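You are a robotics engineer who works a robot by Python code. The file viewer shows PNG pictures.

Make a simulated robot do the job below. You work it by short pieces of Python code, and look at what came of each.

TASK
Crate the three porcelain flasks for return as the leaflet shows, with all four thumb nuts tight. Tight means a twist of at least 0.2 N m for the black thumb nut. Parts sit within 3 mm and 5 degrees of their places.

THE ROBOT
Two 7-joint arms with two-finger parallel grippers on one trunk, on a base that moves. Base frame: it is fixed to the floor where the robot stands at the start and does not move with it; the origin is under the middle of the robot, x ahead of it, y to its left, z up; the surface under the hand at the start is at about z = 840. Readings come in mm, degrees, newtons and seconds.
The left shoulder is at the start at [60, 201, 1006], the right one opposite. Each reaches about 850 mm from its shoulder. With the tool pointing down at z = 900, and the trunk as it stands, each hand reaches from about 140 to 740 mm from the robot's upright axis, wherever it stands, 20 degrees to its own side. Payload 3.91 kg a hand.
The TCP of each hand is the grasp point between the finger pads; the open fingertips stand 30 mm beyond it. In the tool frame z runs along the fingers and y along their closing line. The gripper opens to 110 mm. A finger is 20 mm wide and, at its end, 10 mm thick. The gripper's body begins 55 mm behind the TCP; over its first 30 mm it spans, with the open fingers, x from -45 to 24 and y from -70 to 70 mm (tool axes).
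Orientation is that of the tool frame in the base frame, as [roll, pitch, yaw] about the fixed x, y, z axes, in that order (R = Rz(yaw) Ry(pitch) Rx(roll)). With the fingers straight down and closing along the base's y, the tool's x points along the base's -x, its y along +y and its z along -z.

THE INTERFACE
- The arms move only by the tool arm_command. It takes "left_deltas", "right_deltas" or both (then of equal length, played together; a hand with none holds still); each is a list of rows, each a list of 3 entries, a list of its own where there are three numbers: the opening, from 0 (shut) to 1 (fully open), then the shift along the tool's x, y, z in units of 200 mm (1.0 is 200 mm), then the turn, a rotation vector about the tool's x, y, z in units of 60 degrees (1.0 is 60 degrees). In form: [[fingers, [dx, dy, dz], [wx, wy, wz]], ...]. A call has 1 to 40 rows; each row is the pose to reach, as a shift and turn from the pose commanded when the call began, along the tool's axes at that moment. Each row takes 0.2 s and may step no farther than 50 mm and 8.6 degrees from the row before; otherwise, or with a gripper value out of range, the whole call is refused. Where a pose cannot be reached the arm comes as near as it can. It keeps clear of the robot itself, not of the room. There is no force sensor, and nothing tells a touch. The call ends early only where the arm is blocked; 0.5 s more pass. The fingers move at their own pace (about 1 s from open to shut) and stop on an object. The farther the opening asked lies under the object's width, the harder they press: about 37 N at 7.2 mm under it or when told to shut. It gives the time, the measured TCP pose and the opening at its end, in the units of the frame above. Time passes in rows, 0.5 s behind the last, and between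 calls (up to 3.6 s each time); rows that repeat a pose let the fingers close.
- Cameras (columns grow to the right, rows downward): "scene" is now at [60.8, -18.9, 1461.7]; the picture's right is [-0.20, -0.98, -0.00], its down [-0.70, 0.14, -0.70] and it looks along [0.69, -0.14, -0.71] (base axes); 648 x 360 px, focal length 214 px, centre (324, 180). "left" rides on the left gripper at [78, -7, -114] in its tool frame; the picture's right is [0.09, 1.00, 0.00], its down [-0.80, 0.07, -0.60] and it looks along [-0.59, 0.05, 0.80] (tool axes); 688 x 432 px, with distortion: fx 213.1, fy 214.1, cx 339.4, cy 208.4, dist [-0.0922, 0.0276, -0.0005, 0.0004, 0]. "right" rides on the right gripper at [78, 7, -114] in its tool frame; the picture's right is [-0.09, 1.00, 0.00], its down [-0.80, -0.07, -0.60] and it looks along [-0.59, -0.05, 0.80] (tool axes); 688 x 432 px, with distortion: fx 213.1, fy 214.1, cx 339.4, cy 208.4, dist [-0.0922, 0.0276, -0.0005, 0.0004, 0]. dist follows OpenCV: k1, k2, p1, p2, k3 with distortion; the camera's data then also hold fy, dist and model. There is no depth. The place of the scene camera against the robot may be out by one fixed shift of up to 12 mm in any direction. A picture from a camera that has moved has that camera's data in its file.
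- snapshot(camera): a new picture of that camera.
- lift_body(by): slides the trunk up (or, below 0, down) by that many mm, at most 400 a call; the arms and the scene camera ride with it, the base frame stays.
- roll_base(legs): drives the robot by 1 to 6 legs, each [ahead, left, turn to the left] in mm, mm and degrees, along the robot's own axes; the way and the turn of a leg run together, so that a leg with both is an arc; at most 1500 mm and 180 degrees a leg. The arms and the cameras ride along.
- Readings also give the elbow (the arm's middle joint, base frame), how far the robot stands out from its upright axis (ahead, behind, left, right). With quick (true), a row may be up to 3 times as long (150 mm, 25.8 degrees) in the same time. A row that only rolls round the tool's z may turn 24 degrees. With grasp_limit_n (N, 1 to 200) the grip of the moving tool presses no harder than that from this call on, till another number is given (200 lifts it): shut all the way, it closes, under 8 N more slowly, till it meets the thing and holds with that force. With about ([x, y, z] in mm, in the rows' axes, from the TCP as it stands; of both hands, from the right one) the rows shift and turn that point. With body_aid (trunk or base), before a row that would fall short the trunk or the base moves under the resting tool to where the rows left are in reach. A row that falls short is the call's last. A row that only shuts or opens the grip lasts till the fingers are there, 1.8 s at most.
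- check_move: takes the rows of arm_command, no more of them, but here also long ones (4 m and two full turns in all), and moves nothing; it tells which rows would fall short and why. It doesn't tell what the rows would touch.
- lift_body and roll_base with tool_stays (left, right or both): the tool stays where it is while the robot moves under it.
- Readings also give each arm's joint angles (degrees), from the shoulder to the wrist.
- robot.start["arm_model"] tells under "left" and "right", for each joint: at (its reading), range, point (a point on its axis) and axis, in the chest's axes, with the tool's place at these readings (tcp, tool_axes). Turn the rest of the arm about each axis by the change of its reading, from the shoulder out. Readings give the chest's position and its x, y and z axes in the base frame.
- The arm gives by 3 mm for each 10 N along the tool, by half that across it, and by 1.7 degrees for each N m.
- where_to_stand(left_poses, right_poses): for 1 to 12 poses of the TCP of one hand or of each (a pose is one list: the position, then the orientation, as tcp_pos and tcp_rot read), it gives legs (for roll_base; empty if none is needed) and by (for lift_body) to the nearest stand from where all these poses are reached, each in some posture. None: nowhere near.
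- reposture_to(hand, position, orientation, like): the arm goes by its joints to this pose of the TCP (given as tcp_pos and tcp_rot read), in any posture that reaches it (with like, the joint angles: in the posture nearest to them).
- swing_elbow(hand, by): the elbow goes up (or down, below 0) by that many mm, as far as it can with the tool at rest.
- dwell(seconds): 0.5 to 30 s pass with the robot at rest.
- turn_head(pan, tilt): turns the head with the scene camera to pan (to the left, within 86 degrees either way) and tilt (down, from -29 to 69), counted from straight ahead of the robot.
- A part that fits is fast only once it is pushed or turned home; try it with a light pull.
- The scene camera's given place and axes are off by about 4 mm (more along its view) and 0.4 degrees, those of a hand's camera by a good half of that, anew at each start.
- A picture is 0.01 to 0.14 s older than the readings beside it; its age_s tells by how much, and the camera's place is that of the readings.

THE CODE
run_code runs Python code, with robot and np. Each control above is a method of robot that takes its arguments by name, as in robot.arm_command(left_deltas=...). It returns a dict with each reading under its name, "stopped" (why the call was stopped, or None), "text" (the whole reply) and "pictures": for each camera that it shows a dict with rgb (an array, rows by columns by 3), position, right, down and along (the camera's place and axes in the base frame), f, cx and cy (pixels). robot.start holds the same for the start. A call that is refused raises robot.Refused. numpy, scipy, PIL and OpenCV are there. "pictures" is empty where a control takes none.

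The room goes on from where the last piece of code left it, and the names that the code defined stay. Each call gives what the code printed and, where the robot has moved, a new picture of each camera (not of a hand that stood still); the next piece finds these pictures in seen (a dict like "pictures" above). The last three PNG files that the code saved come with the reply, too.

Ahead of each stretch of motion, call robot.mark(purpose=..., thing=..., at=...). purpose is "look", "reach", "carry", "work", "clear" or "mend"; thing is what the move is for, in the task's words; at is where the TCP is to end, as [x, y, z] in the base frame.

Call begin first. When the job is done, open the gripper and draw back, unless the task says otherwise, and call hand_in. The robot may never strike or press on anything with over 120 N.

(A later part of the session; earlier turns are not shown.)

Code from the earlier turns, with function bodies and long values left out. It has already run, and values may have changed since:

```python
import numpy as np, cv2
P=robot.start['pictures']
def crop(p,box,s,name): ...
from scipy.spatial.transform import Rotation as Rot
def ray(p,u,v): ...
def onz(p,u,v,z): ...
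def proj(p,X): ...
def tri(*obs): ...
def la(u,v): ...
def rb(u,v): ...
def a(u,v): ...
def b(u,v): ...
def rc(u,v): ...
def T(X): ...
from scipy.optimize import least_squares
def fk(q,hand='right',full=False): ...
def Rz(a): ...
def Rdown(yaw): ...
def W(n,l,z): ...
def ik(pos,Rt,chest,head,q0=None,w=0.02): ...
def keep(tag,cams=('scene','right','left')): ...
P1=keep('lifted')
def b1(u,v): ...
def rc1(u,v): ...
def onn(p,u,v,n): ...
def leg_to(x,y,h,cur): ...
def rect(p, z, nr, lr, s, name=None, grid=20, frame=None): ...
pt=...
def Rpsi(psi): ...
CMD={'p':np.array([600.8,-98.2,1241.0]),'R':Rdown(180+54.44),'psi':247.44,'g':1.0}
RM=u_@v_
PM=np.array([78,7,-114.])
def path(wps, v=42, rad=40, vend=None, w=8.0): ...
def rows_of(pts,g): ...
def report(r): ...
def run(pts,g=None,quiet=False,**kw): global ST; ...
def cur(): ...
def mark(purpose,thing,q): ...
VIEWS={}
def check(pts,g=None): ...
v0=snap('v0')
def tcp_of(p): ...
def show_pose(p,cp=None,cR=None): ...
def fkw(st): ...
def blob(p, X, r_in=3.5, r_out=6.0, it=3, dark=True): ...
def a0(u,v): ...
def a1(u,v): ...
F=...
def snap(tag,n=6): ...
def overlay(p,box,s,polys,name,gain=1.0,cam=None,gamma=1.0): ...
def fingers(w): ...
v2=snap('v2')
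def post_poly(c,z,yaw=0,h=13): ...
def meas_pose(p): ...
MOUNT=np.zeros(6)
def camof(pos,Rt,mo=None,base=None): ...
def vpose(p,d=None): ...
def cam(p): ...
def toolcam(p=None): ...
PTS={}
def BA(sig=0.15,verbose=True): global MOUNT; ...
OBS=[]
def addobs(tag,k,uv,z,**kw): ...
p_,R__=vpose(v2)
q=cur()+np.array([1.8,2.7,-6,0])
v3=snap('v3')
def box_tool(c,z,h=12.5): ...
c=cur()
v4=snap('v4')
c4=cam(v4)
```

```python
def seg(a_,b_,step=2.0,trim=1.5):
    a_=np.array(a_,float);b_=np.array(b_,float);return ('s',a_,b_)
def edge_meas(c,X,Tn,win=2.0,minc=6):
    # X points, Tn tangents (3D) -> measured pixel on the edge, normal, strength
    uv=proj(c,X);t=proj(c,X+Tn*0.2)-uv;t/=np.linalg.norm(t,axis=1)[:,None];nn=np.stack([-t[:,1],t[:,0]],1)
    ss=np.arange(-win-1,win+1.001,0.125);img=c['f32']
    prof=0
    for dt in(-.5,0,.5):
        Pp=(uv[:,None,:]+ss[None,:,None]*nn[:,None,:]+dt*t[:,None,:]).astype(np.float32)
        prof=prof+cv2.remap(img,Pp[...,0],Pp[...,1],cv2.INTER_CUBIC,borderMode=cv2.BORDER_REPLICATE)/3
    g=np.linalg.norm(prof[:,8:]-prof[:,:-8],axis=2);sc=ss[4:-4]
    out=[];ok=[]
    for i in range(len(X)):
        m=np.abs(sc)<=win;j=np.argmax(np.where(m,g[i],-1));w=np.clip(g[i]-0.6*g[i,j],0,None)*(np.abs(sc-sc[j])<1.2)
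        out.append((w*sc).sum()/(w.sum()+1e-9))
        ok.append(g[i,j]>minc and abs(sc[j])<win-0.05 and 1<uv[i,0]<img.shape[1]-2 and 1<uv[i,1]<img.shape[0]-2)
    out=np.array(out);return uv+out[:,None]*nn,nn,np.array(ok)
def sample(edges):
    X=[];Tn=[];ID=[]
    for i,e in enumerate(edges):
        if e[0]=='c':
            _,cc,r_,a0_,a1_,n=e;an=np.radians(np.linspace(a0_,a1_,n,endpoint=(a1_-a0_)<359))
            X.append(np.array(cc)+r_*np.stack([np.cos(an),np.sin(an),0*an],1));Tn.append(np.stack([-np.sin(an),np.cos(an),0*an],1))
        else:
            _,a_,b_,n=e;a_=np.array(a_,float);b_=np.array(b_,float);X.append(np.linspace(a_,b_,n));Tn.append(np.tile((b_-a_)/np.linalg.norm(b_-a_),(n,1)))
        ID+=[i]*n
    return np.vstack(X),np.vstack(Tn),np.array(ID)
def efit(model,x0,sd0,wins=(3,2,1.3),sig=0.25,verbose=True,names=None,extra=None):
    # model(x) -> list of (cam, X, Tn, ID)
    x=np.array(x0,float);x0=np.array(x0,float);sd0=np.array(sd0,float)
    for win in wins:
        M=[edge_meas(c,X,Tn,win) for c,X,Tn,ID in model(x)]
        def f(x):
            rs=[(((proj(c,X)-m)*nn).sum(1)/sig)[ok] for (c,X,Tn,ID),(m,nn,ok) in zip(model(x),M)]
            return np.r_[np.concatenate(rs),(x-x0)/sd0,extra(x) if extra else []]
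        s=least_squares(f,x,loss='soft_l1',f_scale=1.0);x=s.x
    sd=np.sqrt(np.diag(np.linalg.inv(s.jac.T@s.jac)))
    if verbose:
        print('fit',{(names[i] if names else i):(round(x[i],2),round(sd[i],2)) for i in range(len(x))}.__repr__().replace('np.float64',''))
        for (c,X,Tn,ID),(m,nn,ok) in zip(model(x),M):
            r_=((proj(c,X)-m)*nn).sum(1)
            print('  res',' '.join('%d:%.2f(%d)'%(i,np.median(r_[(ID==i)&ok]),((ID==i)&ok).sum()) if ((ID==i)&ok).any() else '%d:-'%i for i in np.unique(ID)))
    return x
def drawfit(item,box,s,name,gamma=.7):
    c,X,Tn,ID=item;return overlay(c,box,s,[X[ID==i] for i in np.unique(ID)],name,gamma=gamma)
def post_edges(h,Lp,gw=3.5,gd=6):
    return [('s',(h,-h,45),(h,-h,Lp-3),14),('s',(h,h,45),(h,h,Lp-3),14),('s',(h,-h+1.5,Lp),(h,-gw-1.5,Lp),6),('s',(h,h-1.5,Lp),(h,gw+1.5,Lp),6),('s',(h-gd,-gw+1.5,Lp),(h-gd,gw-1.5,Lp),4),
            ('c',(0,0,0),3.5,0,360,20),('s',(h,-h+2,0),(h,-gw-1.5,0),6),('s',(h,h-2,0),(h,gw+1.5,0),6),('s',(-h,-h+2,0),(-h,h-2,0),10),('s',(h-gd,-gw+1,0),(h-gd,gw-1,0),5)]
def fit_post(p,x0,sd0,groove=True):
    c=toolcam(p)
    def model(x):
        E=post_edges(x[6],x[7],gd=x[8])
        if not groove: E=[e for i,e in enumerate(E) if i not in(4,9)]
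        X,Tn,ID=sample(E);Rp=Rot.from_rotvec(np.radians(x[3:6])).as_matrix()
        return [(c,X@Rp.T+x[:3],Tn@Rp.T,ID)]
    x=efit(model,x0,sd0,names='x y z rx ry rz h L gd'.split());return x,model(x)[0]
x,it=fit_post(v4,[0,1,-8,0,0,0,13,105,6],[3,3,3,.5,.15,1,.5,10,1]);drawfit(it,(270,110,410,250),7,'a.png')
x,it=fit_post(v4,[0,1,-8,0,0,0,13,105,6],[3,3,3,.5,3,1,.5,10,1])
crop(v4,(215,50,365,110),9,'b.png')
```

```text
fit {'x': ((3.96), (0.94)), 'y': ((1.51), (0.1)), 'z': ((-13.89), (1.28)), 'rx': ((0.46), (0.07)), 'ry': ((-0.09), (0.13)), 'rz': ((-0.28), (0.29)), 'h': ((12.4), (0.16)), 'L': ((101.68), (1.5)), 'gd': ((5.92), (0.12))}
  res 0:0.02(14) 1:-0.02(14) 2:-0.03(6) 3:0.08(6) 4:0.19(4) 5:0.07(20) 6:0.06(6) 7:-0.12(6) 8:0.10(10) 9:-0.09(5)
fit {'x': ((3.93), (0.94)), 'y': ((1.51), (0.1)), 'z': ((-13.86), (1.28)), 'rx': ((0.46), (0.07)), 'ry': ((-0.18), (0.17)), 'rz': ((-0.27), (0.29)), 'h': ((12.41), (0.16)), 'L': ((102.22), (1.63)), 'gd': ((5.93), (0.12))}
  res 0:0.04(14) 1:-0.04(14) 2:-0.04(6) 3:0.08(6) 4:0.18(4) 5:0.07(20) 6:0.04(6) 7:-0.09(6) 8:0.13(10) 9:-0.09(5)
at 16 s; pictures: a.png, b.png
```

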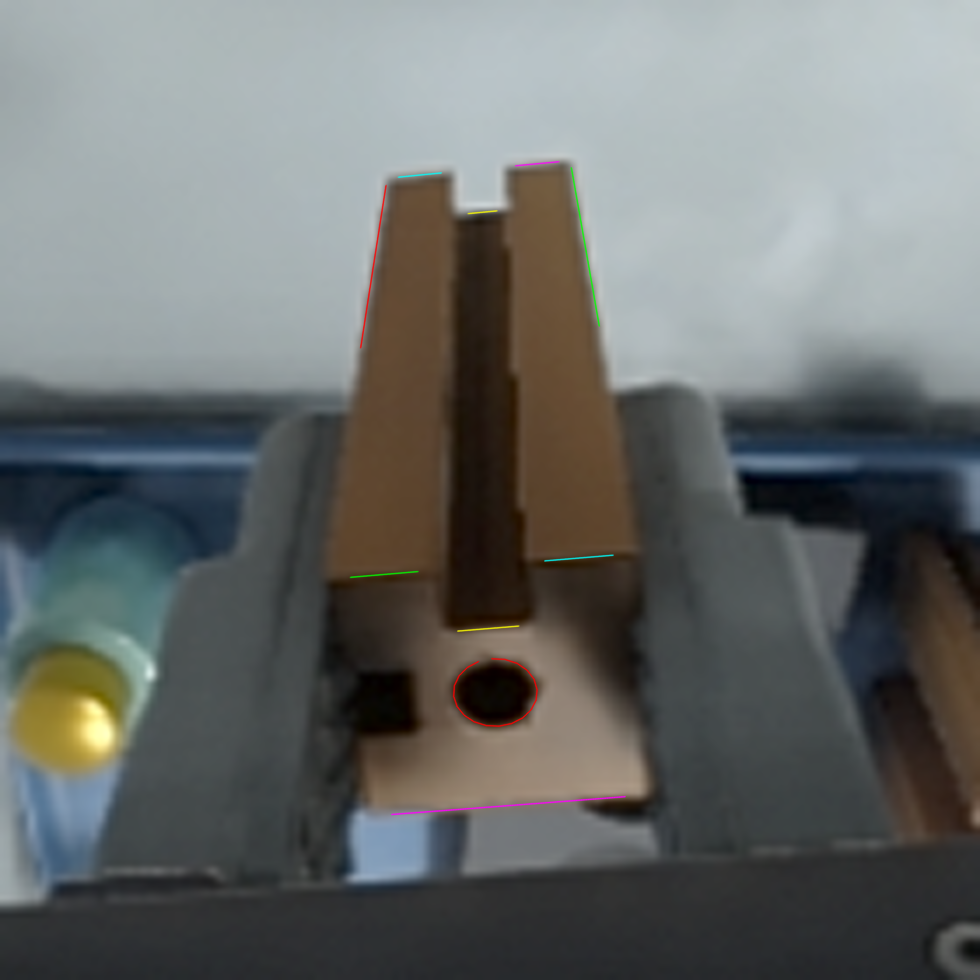

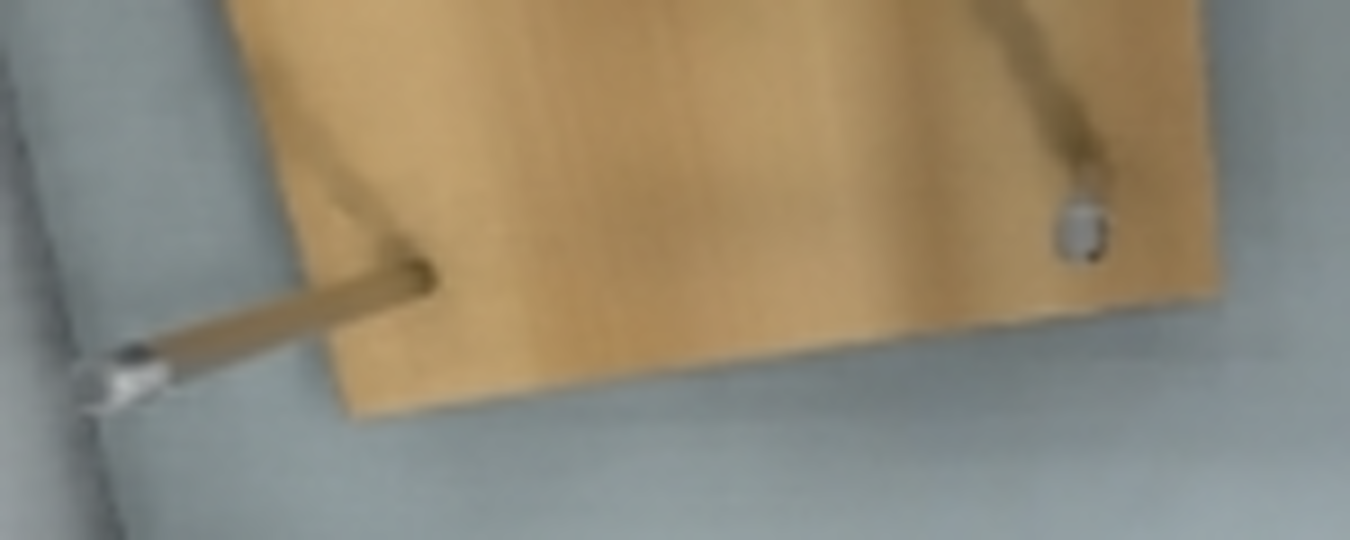

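```python
def circ(tag,k,r_,X0=None,add=True,wins=(2.5,1.5,1.2),n=28):
    c=cam(VIEWS[tag]);X0=PTS[k] if X0 is None else X0
    def model(x):
        X,Tn,ID=sample([('c',(x[0],x[1],X0[2]),x[2],0,360,n)]);return [(c,X,Tn,ID)]
    x=efit(model,[X0[0],X0[1],r_],[4,4,r_*.15],wins=wins,verbose=False)
    q=proj(c,[x[0],x[1],X0[2]])[0]
    if add:
        OBS[:]=[o for o in OBS if not(o[0]==tag and o[1]==k)];OBS.append((tag,k,q))
    return q,round(x[2],2)
PTS['pD']=W(594,-79.5,948)
for tag,ks in [('v0',['pA','pB','pC','pD']),('v1',['pA','pB','pC']),('v2',['pA','pB']),('v3',['pB'])]:
    for k in ks:
        X=PTS[k].copy();X[2]=947.5
        old=[o[2] for o in OBS if o[0]==tag and o[1]==k]
        if old: X=onz(cam(VIEWS[tag]),*old[0],947.5)
        print(tag,k,old,circ(tag,k,3.5,X))
for k in('n3','l2'):
    print(k,addobs('v3',k,proj(cam(v3),PTS[k])[0],859,r_out=5.5))
# cradle pockets
c0=cam(v0)
for k,uv in [('c1',a0(579,593)),('c2',a0(514,461)),('c3',a0(440,313))]:
    PTS[k]=onz(c0,*uv,868);print(k,circ('v0',k,23.5))
for tag,ks in [('v1',['c1','c2']),('v2',['c1']),('v3',['c1'])]:
    for k in ks: print(tag,k,circ(tag,k,23.5,wins=(4,2.5,1.5)))
GROUPS=[['pA','pB','pC','pD'],['n2','n3','n4'],['l1','l2','l3','l4'],['c1','c2','c3']]
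REL=[]
def BA(sig=0.15,verbose=True,extra=None):
    global MOUNT,COV,KI
    vs=sorted({o[0] for o in OBS});ks=sorted({o[1] for o in OBS})
    for k in ks:
        if k not in PTS: PTS[k]=tri(*[(cam(VIEWS[o[0]]),*o[2]) for o in OBS if o[1]==k])[0]
    x0=np.r_[MOUNT,np.concatenate([VIEWS[v].get('d',np.zeros(6)) for v in vs]),np.concatenate([PTS[k] for k in ks])]
    by={v:[o for o in OBS if o[0]==v] for v in vs};ki={k:i for i,k in enumerate(ks)}
    def f(x):
        mo=x[:6];D=x[6:6+6*len(vs)].reshape(-1,6);X=x[6+6*len(vs):].reshape(-1,3);res=[];po={}
        for i,v in enumerate(vs):
            po[v]=vpose(VIEWS[v],D[i]);c=camof(*po[v],mo=mo)
            res.append(((proj(c,X[[ki[o[1]] for o in by[v]]])-np.array([o[2] for o in by[v]]))/sig).ravel())
        ex=[]
        for g in GROUPS:
            z=[X[ki[k],2] for k in g if k in ki]
            if z: ex+=list((np.array(z)-np.mean(z))/0.1)
        for a_,b_,s_ in REL: ex+=list(((po[b_][0]-po[a_][0])-(VIEWS[b_]['cp']-VIEWS[a_]['cp']))/s_)
        if extra: ex+=list(extra(mo,po,{k:X[ki[k]] for k in ks}))
        return np.r_[np.concatenate(res),mo/np.array([1.3,1.3,1.3,.15,.15,.15]),(D/np.array([.65,.65,.65,.08,.08,.08])).ravel(),ex]
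    s=least_squares(f,x0,loss='soft_l1',f_scale=2.5);x=s.x;MOUNT=x[:6].copy()
    for i,v in enumerate(vs): VIEWS[v]['d']=x[6+6*i:12+6*i].copy()
    COV=np.linalg.inv(s.jac.T@s.jac);sd=np.sqrt(np.diag(COV))
    for i,k in enumerate(ks): PTS[k]=x[6+6*len(vs)+3*i:][:3].copy()
    if verbose:
        print('mount',np.round(MOUNT,2).tolist(),'sd',np.round(sd[:6],2).tolist(),'rms px',round(float(np.sqrt(np.mean(s.fun[:2*len(OBS)]**2))*sig),3))
        for v in vs: print(v,np.round(VIEWS[v]['d'],2).tolist(),T(vpose(VIEWS[v])[0]-VIEWS[v]['cp']) if 'cp' in VIEWS[v] else '')
        for i,k in enumerate(ks): print(k,T(PTS[k]),sd[6+6*len(vs)+3*i:][:3])
uvh=proj(toolcam(),[3.96,1.51,-13.89])[0]
def ex1(mo,po,X):
    o,d=ray(camof(np.zeros(3),np.eye(3),mo=mo),*uvh);return [(o+d*(-9-o[2])/d[2])[1]/0.25]
BA(extra=ex1)
p_,R__=vpose(v3);print('post top in tool at grasp',R__.T@(PTS['pA']-p_),'tilt',np.degrees(R__.T@[0,0,-1])[:2])
```

```text
v0 pA [array([356.7, 127.3])] (array([356.8, 127.3]), np.float64(3.06))
v0 pB [array([343.2,  99.4])] (array([343.3,  99.4]), np.float64(3.37))
v0 pC [array([327.7,  67.8])] (array([327.7,  67.9]), np.float64(3.5))
v0 pD [] (array([310. ,  31.9]), np.float64(3.51))
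v1 pA [array([338.8, 143. ])] (array([338.8, 143. ]), np.float64(3.5))
v1 pB [array([332.9,  88. ])] (array([333.1,  87.9]), np.float64(3.68))
v1 pC [array([325.5,  16.3])] (array([325.6,  16.3]), np.float64(3.59))
v2 pA [array([335.1, 206.9])] (array([335.8, 207.3]), np.float64(3.62))
v2 pB [array([324.2, 117.7])] (array([324.1, 117.3]), np.float64(3.86))
v3 pB [] (array([327.4, 113.6]), np.float64(3.86))
n3 (array([ 72.7, 127.1]), np.float32(6.2))
l2 (array([226.4, 227.1]), np.float32(7.5))
c1 (array([305.3, 118.5]), np.float64(24.12))
c2 (array([292.3,  92.3]), np.float64(24.05))
c3 (array([277.6,  62.8]), np.float64(24.05))
v1 c1 (array([263.4,  95.6]), np.float64(24.14))
v1 c2 (array([253.9,  43.1]), np.float64(24.14))
v2 c1 (array([221.6, 117.7]), np.float64(24.35))
v3 c1 (array([219. , 114.9]), np.float64(24.29))
mount [0.17, -0.76, -0.14, -0.1, -0.12, 0.06] sd [0.88, 0.34, 1.3, 0.07, 0.1, 0.13] rms px 0.048
s0 [0.26, 0.14, 0.08, -0.02, -0.01, -0.06] 
s1 [0.03, -0.04, -0.0, -0.0, -0.0, -0.0] 
v0 [-0.42, 0.22, 0.56, 0.05, -0.03, 0.08] [-0.5  0.2  0.5]
v1 [0.62, -0.64, -0.58, -0.01, 0.02, 0.0] [-0.3  0.6  3.6]
v2 [-0.85, 0.53, 0.09, 0.03, 0.0, 0.01] [-3.4  0.8  1.6]
v3 [0.29, -0.22, -0.14, -0.04, 0.04, -0.04] [-2.8  1.1  1.7]
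c1 [689.3  38.1 869.9] [0.9 1.  1.7]
c2 [684.8 -19.5 869.9] [0.8 1.  1.7]
c3 [680.3 -77.4 869.9] [0.9 1.  1.7]
l1 [625.1 165.3 860.5] [0.7 1.1 1.7]
l2 [740.7 166.2 860.5] [1.  1.2 1.7]
l3 [623.8 375.8 860.5] [1.  1.6 1.7]
l4 [739.9 377.  860.5] [1.3 1.8 1.7]
n2 [519.6 -24.9 857.4] [0.6 0.7 1.5]
n3 [840.6  34.8 857.4] [1.1 1.3 1.5]
n4 [843.4 -18.4 857.4] [1.2 1.3 1.5]
pA [593.5  85.3 949.3] [0.5 0.9 1.6]
pB [593.8  30.4 949.3] [0.6 0.8 1.6]
pC [594.3 -24.5 949.3] [0.6 0.8 1.6]
pD [594.7 -79.3 949.3] [0.7 0.8 1.6]
post top in tool at grasp [  1.3  -0.6 -10.5] tilt [ 0.2 -0.1]
at 16 s; pictures: none, as the robot has not moved
```

```python
def rect_edges(a_,b_,z=0,n=20,tr=4):
    # a_: half size along n, b_: along l. order: back(+n), front(-n), left(+l), right(-l)
    return [('s',(a_,-b_+tr,z),(a_,b_-tr,z),n),('s',(-a_,-b_+tr,z),(-a_,b_-tr,z),n),('s',(-a_+tr,b_,z),(a_-tr,b_,z),n),('s',(-a_+tr,-b_,z),(a_-tr,-b_,z),n)]
def place(E,n,l,z,yaw):
    X,Tn,ID=sample(E);M=Rz(yaw-13);return X@M.T+W(n,l,z),Tn@M.T,ID
c0=cam(v0)
def model(x): return [(c0,*place(rect_edges(x[3],x[4]),x[0],x[1],860.5,x[2]))]
xl=efit(model,[682.4,271,0,78,126],[3,3,2,5,5],names='n l yaw a b'.split());drawfit(model(xl)[0],(290,130,410,245),8,'a.png')
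xpa,it=fit_post(v4,[1.3,0,-10.5,0,0,0,13,105,6],[3,3,.1,.5,.15,1,.5,10,1])
c4=cam(v4)
for zb in (860,864,868):
    def model(x): return [(c4,*place([('s',(x[3],40,0),(x[3],85,0),15),('s',(-x[3],40,0),(-x[3],122,0),25),('s',(-x[3]+4,126,0),(x[3]-4,126,0),40)],x[0],x[1],zb,x[2]))]
    xb=efit(model,[810,-400,7,77],[10,10,3,5],wins=(5,3,1.5,1.2),names='n l yaw a'.split())
drawfit(model(xb)[0],(215,0,365,110),8,'b.png')
for zt in (985,990,995):
    PTS['tFL']=onz(c4,215+1083/9-.44,50+232/9-.44,zt);q=circ('v4','tFL',2.8,add=False);print(zt,q,T(onz(c4,*q[0],zt)),T(onz(c4,215+95/9-.44,50+385/9-.44,zt)))
print([T(onz(c4,215+421/9-.44,50+274/9-.44,z)) for z in (860,864,868)])
```

```text
fit {'n': ((682.32), (0.12)), 'l': ((271.21), (0.14)), 'yaw': ((0.36), (0.08)), 'a': ((78.15), (0.12)), 'b': ((125.53), (0.14))}
  res 0:0.02(20) 1:-0.03(20) 2:-0.02(20) 3:0.00(20)
fit {'x': ((1.51), (0.09)), 'y': ((0.16), (0.07)), 'z': ((-10.52), (0.1)), 'rx': ((0.36), (0.08)), 'ry': ((-0.11), (0.13)), 'rz': ((-0.27), (0.29)), 'h': ((12.83), (0.04)), 'L': ((105.21), (0.8)), 'gd': ((6.13), (0.09))}
  res 0:0.01(14) 1:0.00(14) 2:-0.03(6) 3:0.09(6) 4:0.19(4) 5:0.23(20) 6:0.05(6) 7:-0.12(6) 8:0.08(10) 9:-0.10(5)
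fit {'n': ((813.26), (0.11)), 'l': ((-399.05), (0.06)), 'yaw': ((7.48), (0.07)), 'a': ((78.86), (0.07))}
  res 0:0.01(15) 1:0.03(25) 2:0.00(40)
fit {'n': ((812.62), (0.12)), 'l': ((-399.54), (0.06)), 'yaw': ((7.47), (0.08)), 'a': ((78.03), (0.07))}
  res 0:0.01(15) 1:0.02(25) 2:0.01(40)
fit {'n': ((811.98), (0.12)), 'l': ((-400.02), (0.06)), 'yaw': ((7.47), (0.08)), 'a': ((77.19), (0.07))}
  res 0:-0.02(15) 1:0.02(25) 2:0.00(40)
985 (array([333.8,  75.5]), np.float64(2.77)) [ 742.1 -302.2  985. ] [ 859.9 -286.6  985. ]
990 (array([333.9,  75.5]), np.float64(2.76)) [ 742.  -302.6  990. ] [ 857.4 -287.3  990. ]
995 (array([333.9,  75.5]), np.float64(2.7)) [ 741.9 -302.9  995. ] [ 855. -288.  995.]
[array([ 858.1, -286.9,  860. ]), array([ 856.8, -287.3,  864. ]), array([ 855.5, -287.6,  868. ])]
at 16 s; pictures: a.png, b.png
```

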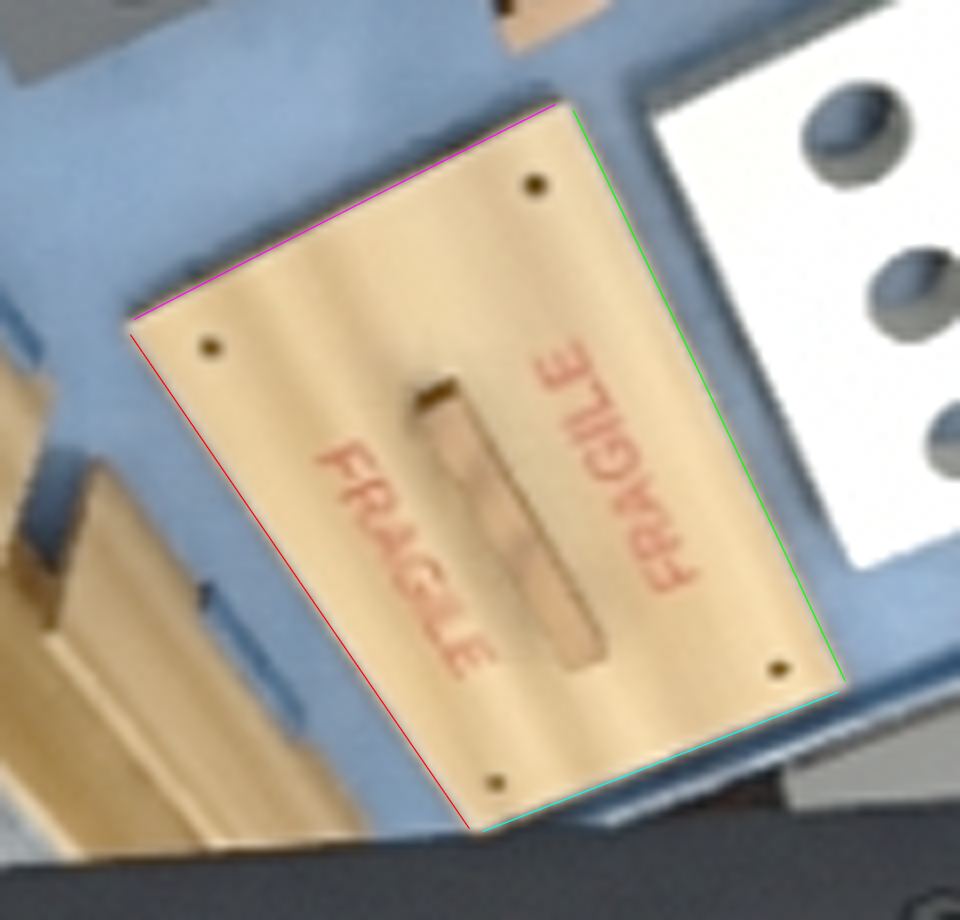

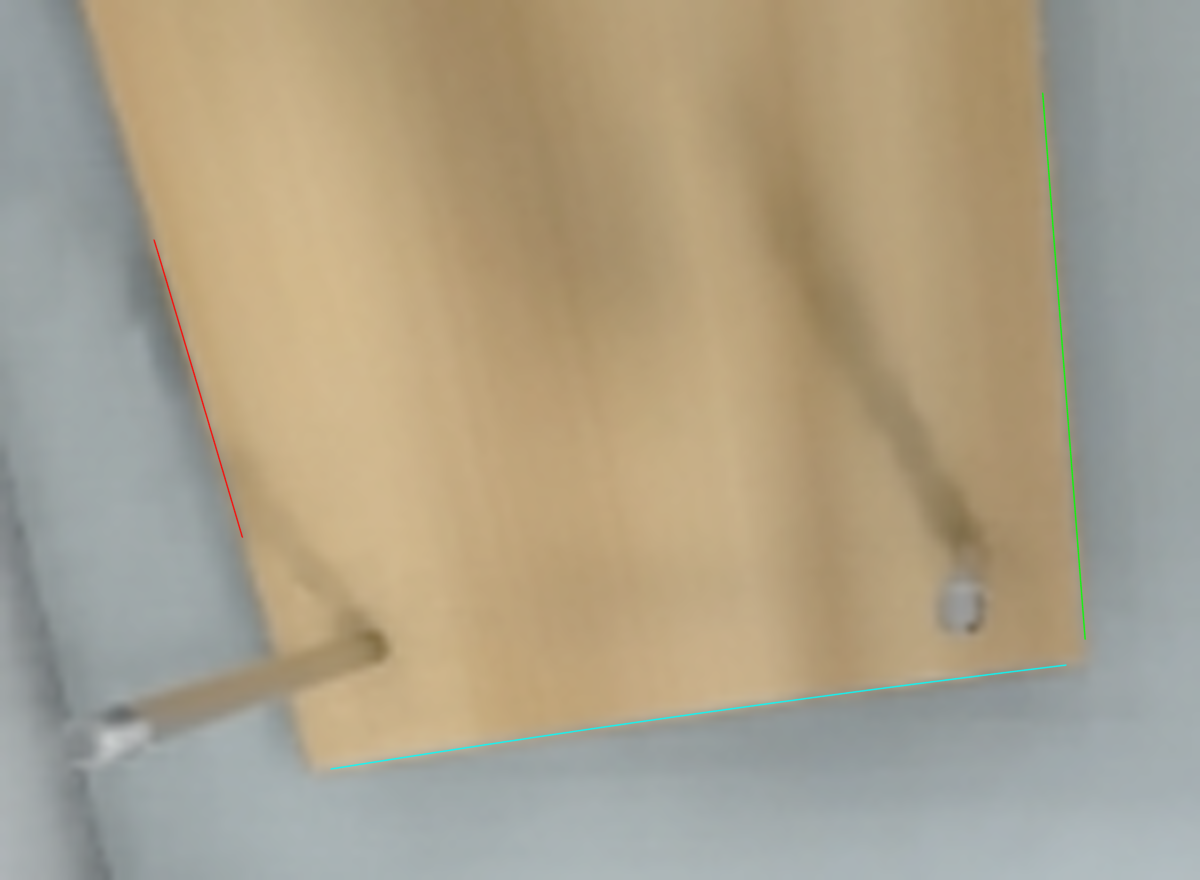

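```python
CR={'n':812.7,'l':-399.55,'yaw':7.47,'z':863.6,'a':78.1,'b':126.0}
def C2W(a_,b_,z=0): return W(CR['n'],CR['l'],CR['z']+z)+Rz(CR['yaw']-13)@np.array([a_,b_,0.])
def W2C(X): return Rz(13-CR['yaw'])@(np.array(X)-W(CR['n'],CR['l'],CR['z']))
print('tip in crate',W2C(W(742.0,-302.6,990)))
run(path([(744.0,-299.9,1103,277.5)],v=25))
v5=snap('v5');show_pose(v5)
def crate_polys():
    a_,b_=CR['a'],CR['b']
    return [[C2W(*x) for x in [(a_,b_),(a_,-b_),(-a_,-b_),(-a_,b_),(a_,b_)]]]+[[C2W(s*58,t*105.6,0),C2W(s*58,t*105.6,126.4)] for s in(-1,1) for t in (-1,1)]
overlay(cam(v5),(200,0,420,200),6,crate_polys(),'a.png',gamma=.8)
crop(v5,(290,95,380,160),12,'b.png')
```

```text
tip in crate [-57.5 105.3 126.4]
t 17.3 stopped None cmd [ 744.  -299.9 1103. ] 277.5 meas-cmd [-1.1 -1.8  1.7] rot [0.1, -0.1, 0.1] w 25.3 
  q [51.0, 6.1, -37.5, 92.2, 3.5, 62.8, -118.9] elbow [ 480.7 -202.5 1450.5] chest z 1145.1
cam-derived tcp-cmd [-0.7 -0.2  1.2] rotvec(n,l,z) [0.1, -0.03, 0.04]
at 17 s; pictures: scene, right, a.png, b.png
```

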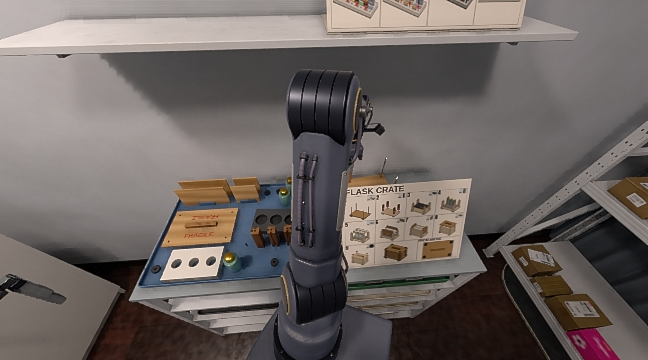

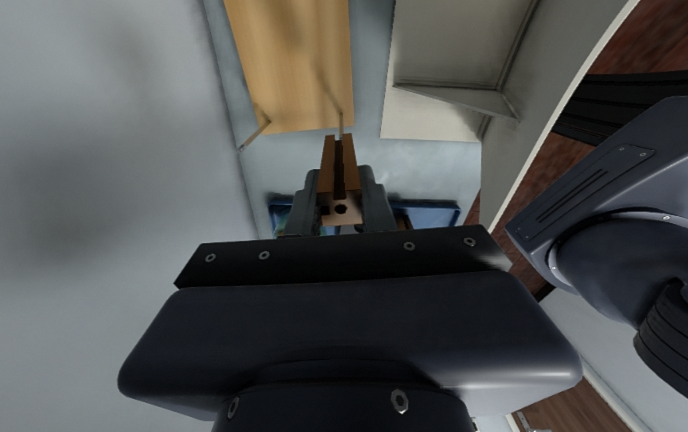

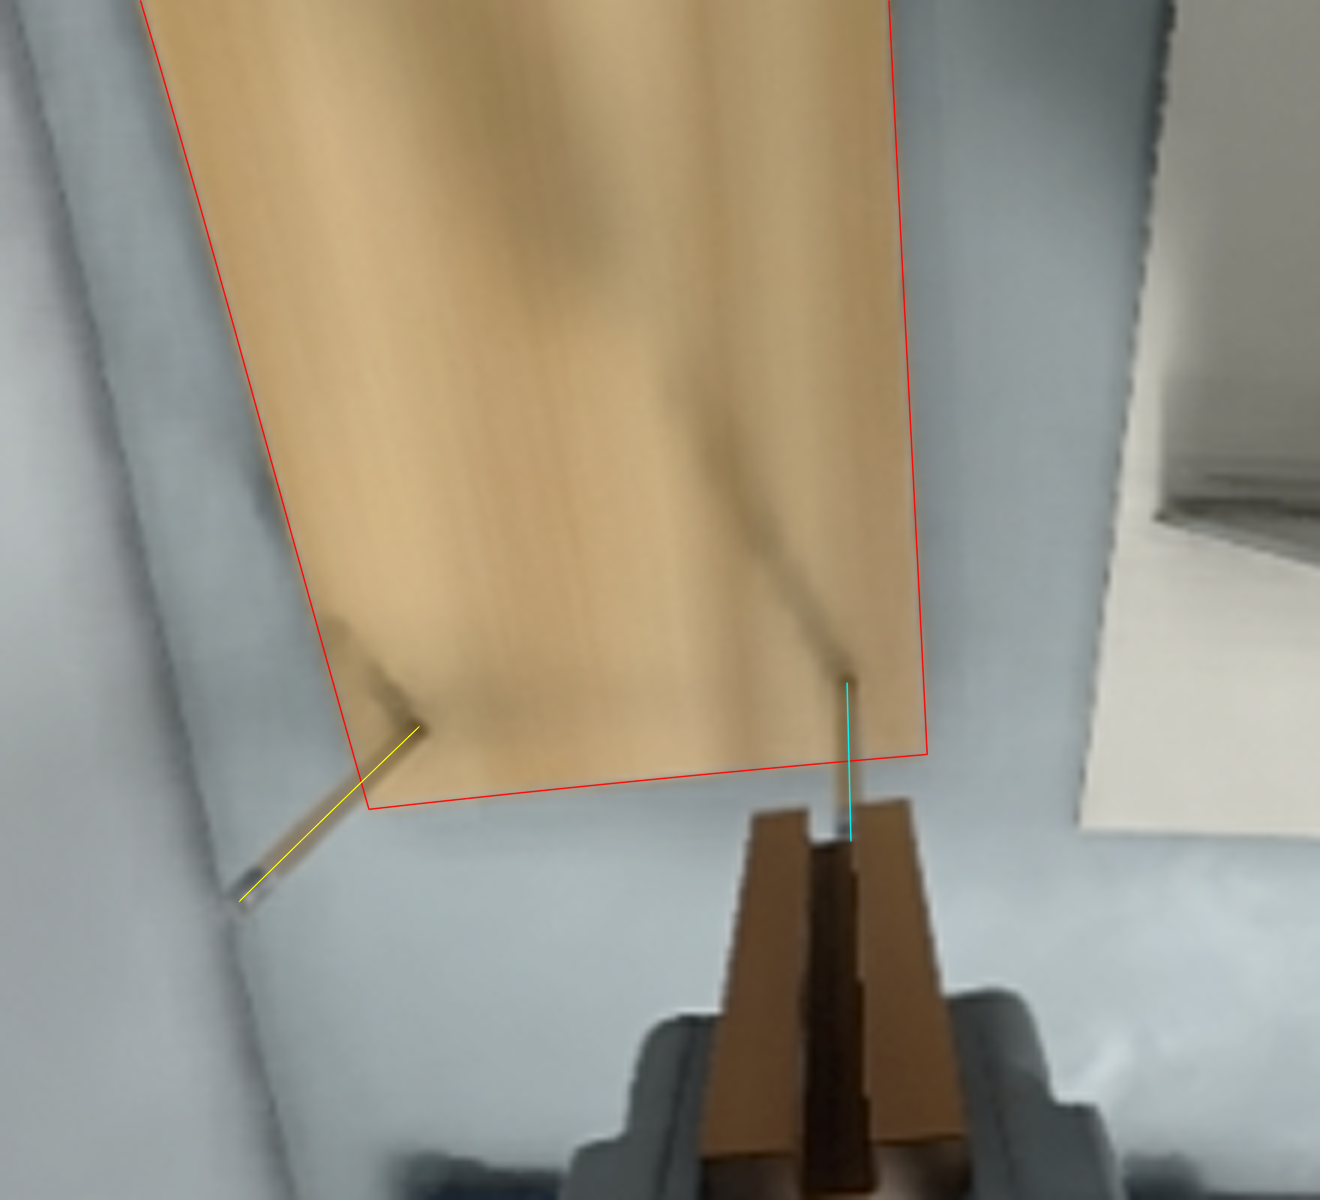

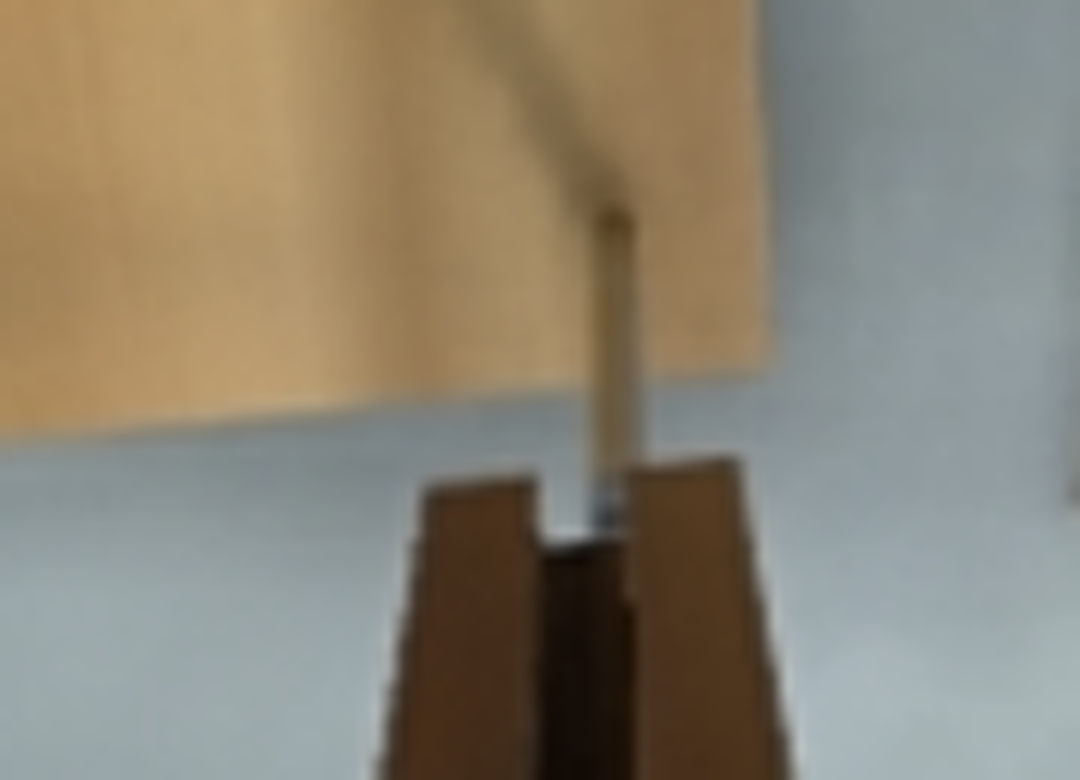

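```python
DSD=[.65,.65,.65,.08,.08,.08]
def vcam(p,d): return camof(*vpose(p,np.array(d)),base=p)
def rod_sil(c,X0,z0,z1,r_=2.5,n=8):
    dv=np.array(c['position'])-X0;dv[2]=0;s_=np.array([-dv[1],dv[0],0]);s_/=np.linalg.norm(s_)
    return [('s',X0+s_*r_*k+[0,0,z0],X0+s_*r_*k+[0,0,z1],n) for k in(-1,1)]
def model(x):
    n,l,yaw,z,a_,ra,rb_,rr=x[:8];out=[];M=Rz(yaw-13);O=W(n,l,z)
    for i,p in enumerate((v4,v5)):
        c=vcam(p,x[8+6*i:14+6*i]);lo=40 if i==0 else -15
        E=[('s',(a_,lo,0),(a_,85 if i==0 else 100,0),20),('s',(-a_,lo,0),(-a_,122,0),30),('s',(-a_+(4 if i==0 else 28),126,0),(a_-12,126,0),40)]
        X,Tn,ID=sample(E);X=X@M.T+O;Tn=Tn@M.T
        E2=rod_sil(c,O+M@[ra,rb_,0],20,100,rr,10)+(rod_sil(c,O+M@[-ra,rb_,0],15,95,rr,10) if i else [('c',O+M@[-ra,rb_,126.4],2.76,0,360,16)])
        X2,T2,I2=sample(E2);out.append((c,np.vstack([X,X2]),np.vstack([Tn,T2]),np.r_[ID,I2+3]))
    return out
x=efit(model,np.r_[812.7,-399.5,7.47,863.6,78.1,58,105.6,2.6,np.zeros(12)],np.r_[5,5,1,3,.2,.3,2,.3,DSD,DSD],wins=(1.6,1.3,1.2),names='n l yaw z a ra rb rr'.split()+list(range(12)))
v4['d']=x[8:14];v5['d']=x[14:20];CR.update(n=x[0],l=x[1],yaw=x[2],z=x[3],a=x[4]);RA,RB=x[5],x[6]
drawfit(model(x)[1],(215,0,365,160),7,'a.png')
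xp5,it=fit_post(v5,xpa,[3,3,.1,.5,.15,1,.5,.1,1])
def post_bottom(xp): return xp[:3]+Rot.from_rotvec(np.radians(xp[3:6])).as_matrix()@[0,0,xp[7]]
p_,R__=vpose(v5);print('bottom in tool',post_bottom(xp5),'in crate',np.round(W2C(p_+R__@post_bottom(xp5)),2).tolist(),'rod',-RA,RB, 'tcp-cmd',T(p_-CMD['p']))
```

```text
fit {'n': ((813.1), (0.61)), 'l': ((-399.58), (0.57)), 'yaw': ((7.52), (0.07)), 'z': ((863.61), (0.98)), 'a': ((78.16), (0.18)), 'ra': ((57.87), (0.16)), 'rb': ((105.52), (0.15)), 'rr': ((2.74), (0.05)), 0: ((-0.31), (0.56)), 1: ((0.09), (0.5)), 2: ((0.01), (0.5)), 3: ((-0.06), (0.07)), 4: ((-0.13), (0.07)), 5: ((-0.01), (0.07)), 6: ((0.3), (0.56)), 7: ((-0.09), (0.5)), 8: ((-0.01), (0.5)), 9: ((-0.02), (0.07)), 10: ((0.03), (0.07)), 11: ((0.01), (0.07))}
  res 0:0.01(20) 1:0.03(30) 2:-0.01(40) 3:0.06(10) 4:0.02(10) 5:0.02(16)
  res 0:0.01(20) 1:-0.03(30) 2:0.02(40) 3:0.04(10) 4:-0.03(10) 5:-0.04(10) 6:0.10(10)
fit {'x': ((1.52), (0.09)), 'y': ((0.18), (0.07)), 'z': ((-10.55), (0.1)), 'rx': ((0.34), (0.08)), 'ry': ((-0.13), (0.05)), 'rz': ((-0.34), (0.29)), 'h': ((12.83), (0.03)), 'L': ((105.22), (0.1)), 'gd': ((6.16), (0.09))}
  res 0:0.02(14) 1:0.01(14) 2:-0.00(6) 3:0.16(6) 4:0.26(4) 5:0.26(20) 6:0.05(6) 7:-0.10(6) 8:0.04(10) 9:-0.06(5)
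bottom in tool [ 1.3 -0.5 94.7] in crate [-55.65, 105.58, 146.18] rod -57.86922312007808 105.52442304390897 tcp-cmd [-0.6 -1.   1.5]
at 17 s; pictures: a.png
```

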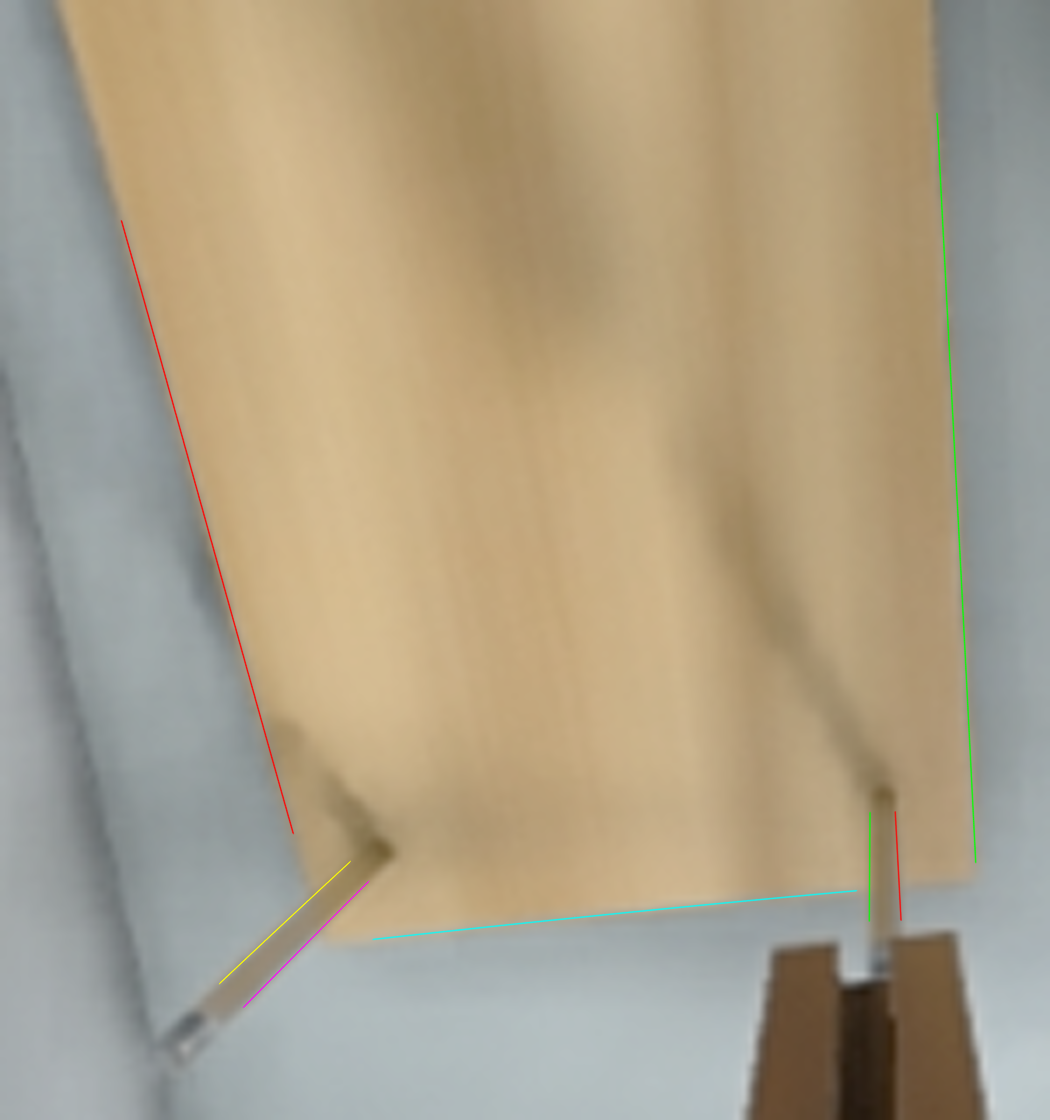

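```python
def locate(p,efun,wins=(3,1.8,1.2),verbose=True,name=None,box=(150,0,500,240),s=4,dsd=None):
    # fit the hand's pose against fixed edges given in the crate frame
    M=Rz(CR['yaw']-13);O=W(CR['n'],CR['l'],CR['z'])
    c0=cam(p);cc={'position':M.T@(c0['position']-O)}
    X,Tn,ID=sample(efun(cc) if callable(efun) else efun);X=X@M.T+O;Tn=Tn@M.T
    model=lambda x:[(vcam(p,x),X,Tn,ID)]
    p['d']=efit(model,np.zeros(6),dsd or [1.,1.,.8,.09,.09,.1],wins=wins,verbose=verbose)
    if name: drawfit(model(p['d'])[0],box,s,name)
    return vpose(p)
def cmove(da,db,dz,dpsi=0):
    d=Rz(CR['yaw'])@np.array([da,db,dz]);return cur()+np.r_[d,dpsi]
run(path([cmove(-2.2,0,-15)],v=10))
v6=snap('v6')
def eFL(cc):
    a_=CR['a'];return [('s',(a_,-15,0),(a_,100,0),20),('s',(-a_,-15,0),(-a_,122,0),30),('s',(-a_+40,126,0),(a_-12,126,0),40)]+rod_sil(cc,np.array([RA,RB,0.]),20,100,2.74,10)+rod_sil(cc,np.array([-RA,RB,0.]),15,85,2.74,10)
p_,R__=locate(v6,eFL,name='a.png',box=(215,0,365,160),s=7)
print('bottom in crate',np.round(W2C(p_+R__@post_bottom(xp5)),2).tolist(),'tcp-cmd',T(p_-CMD['p']))
```

```text
t 18.4 stopped None cmd [ 741.8 -300.2 1088. ] 277.5 meas-cmd [-1.3 -1.4  1. ] rot [0.0, 0.0, 0.0] w 25.3 
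  q [51.5, 7.1, -37.6, 93.9, 4.4, 60.3, -119.8] elbow [ 487.5 -199.1 1448.3] chest z 1145.1
fit {0: ((0.62), (0.27)), 1: ((0.31), (0.28)), 2: ((1.96), (0.27)), 3: ((-0.04), (0.06)), 4: ((0.05), (0.08)), 5: ((0.02), (0.05))}
  res 0:0.04(20) 1:-0.06(30) 2:-0.02(40) 3:0.05(10) 4:-0.07(10) 5:-0.00(10) 6:0.20(10)
bottom in crate [-58.25, 106.23, 132.16] tcp-cmd [-0.9 -0.5  2.4]
at 18 s; pictures: scene, right, a.png
```

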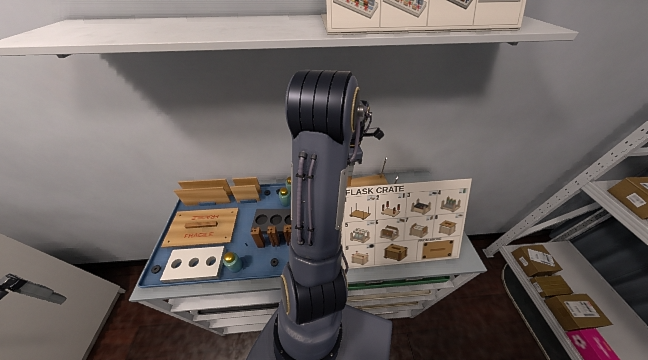

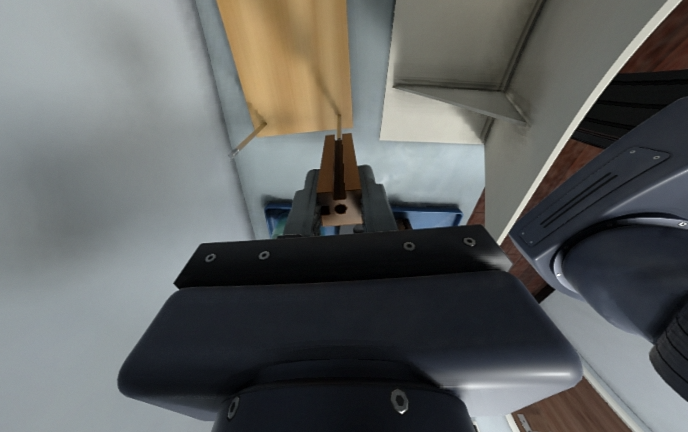

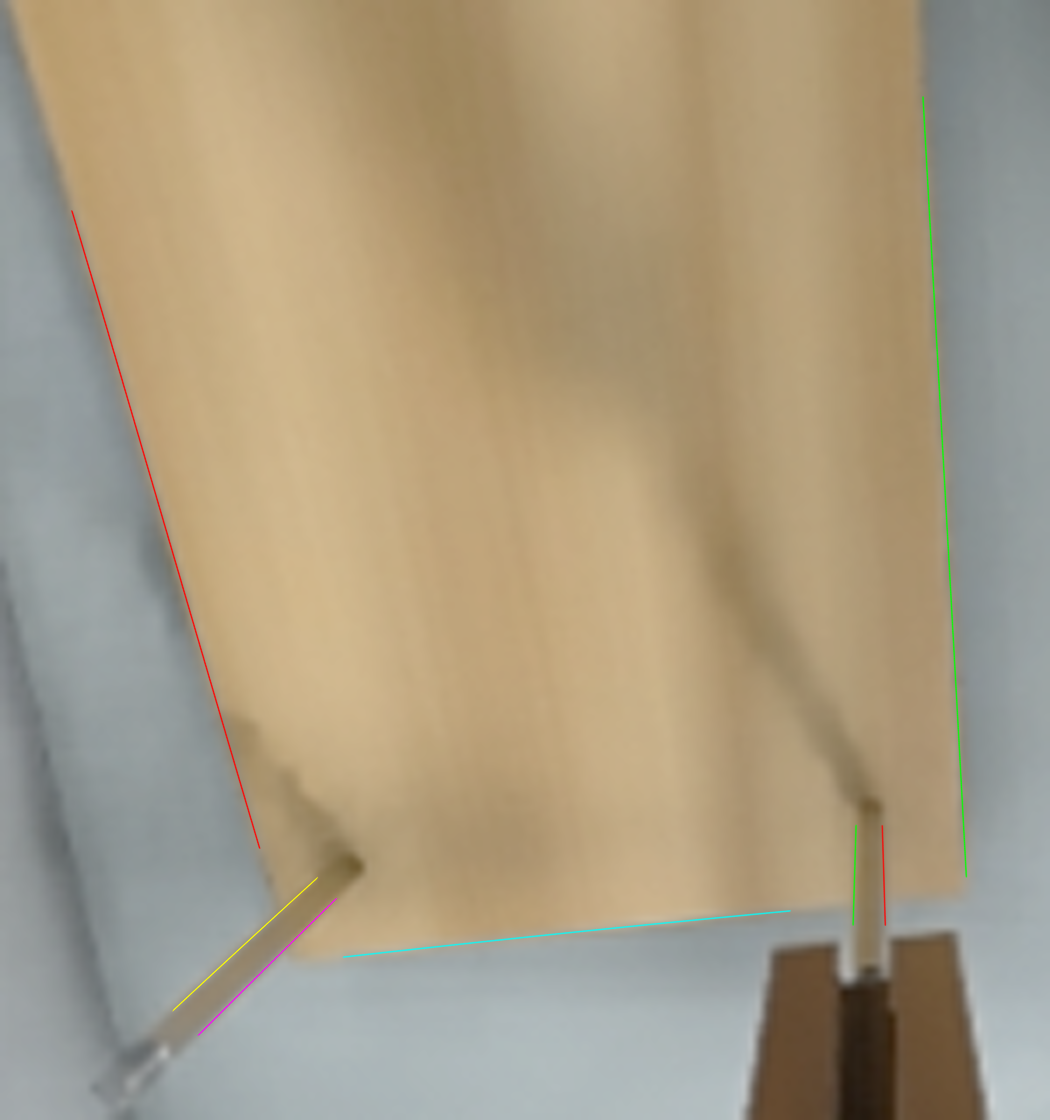

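```python
run(path([cmove(0.3,-0.6,-2),cmove(0.3,-0.6,-17)],v=7,rad=1))
v7=snap('v7');show_pose(v7)
p_,R__=locate(v7,eFL,name='a.png',box=(215,0,365,230),s=5)
xp7,it=fit_post(v7,xp5,[.5,3,3,.5,2,1,.02,.1,.1])
print('bottom in crate',np.round(W2C(p_+R__@post_bottom(xp7)),2).tolist(),'tcp-cmd',T(p_-CMD['p']))
```

```text
t 19.7 stopped None cmd [ 742.2 -300.7 1071. ] 277.5 meas-cmd [-1.9 -0.8  0.8] rot [0.0, 0.0, 0.1] w 25.3 
  q [52.4, 8.8, -37.5, 95.4, 6.0, 57.5, -121.1] elbow [ 495.5 -196.9 1444.1] chest z 1145.1
cam-derived tcp-cmd [-2.4  0.9  0.7] rotvec(n,l,z) [0.13, 0.01, -0.03]
fit {0: ((0.83), (0.43)), 1: ((0.02), (0.33)), 2: ((0.75), (0.31)), 3: ((-0.23), (0.09)), 4: ((0.23), (0.13)), 5: ((0.07), (0.06))}
  res 0:0.04(20) 1:-0.09(30) 2:0.00(40) 3:0.02(10) 4:-0.09(10) 5:0.09(10) 6:0.14(8)
fit {'x': ((1.64), (0.21)), 'y': ((0.16), (0.07)), 'z': ((-10.74), (0.3)), 'rx': ((0.34), (0.08)), 'ry': ((-0.09), (0.08)), 'rz': ((-0.19), (0.31)), 'h': ((12.82), (0.02)), 'L': ((105.22), (0.1)), 'gd': ((6.17), (0.06))}
  res 0:-0.01(14) 1:0.03(14) 2:0.17(6) 3:0.26(6) 4:0.10(4) 5:0.30(20) 6:-0.01(6) 7:-0.14(6) 8:0.15(10) 9:-0.05(5)
bottom in crate [-58.52, 105.92, 114.4] tcp-cmd [-1.3  0.3  1.5]
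at 20 s; pictures: scene, right, a.png
```

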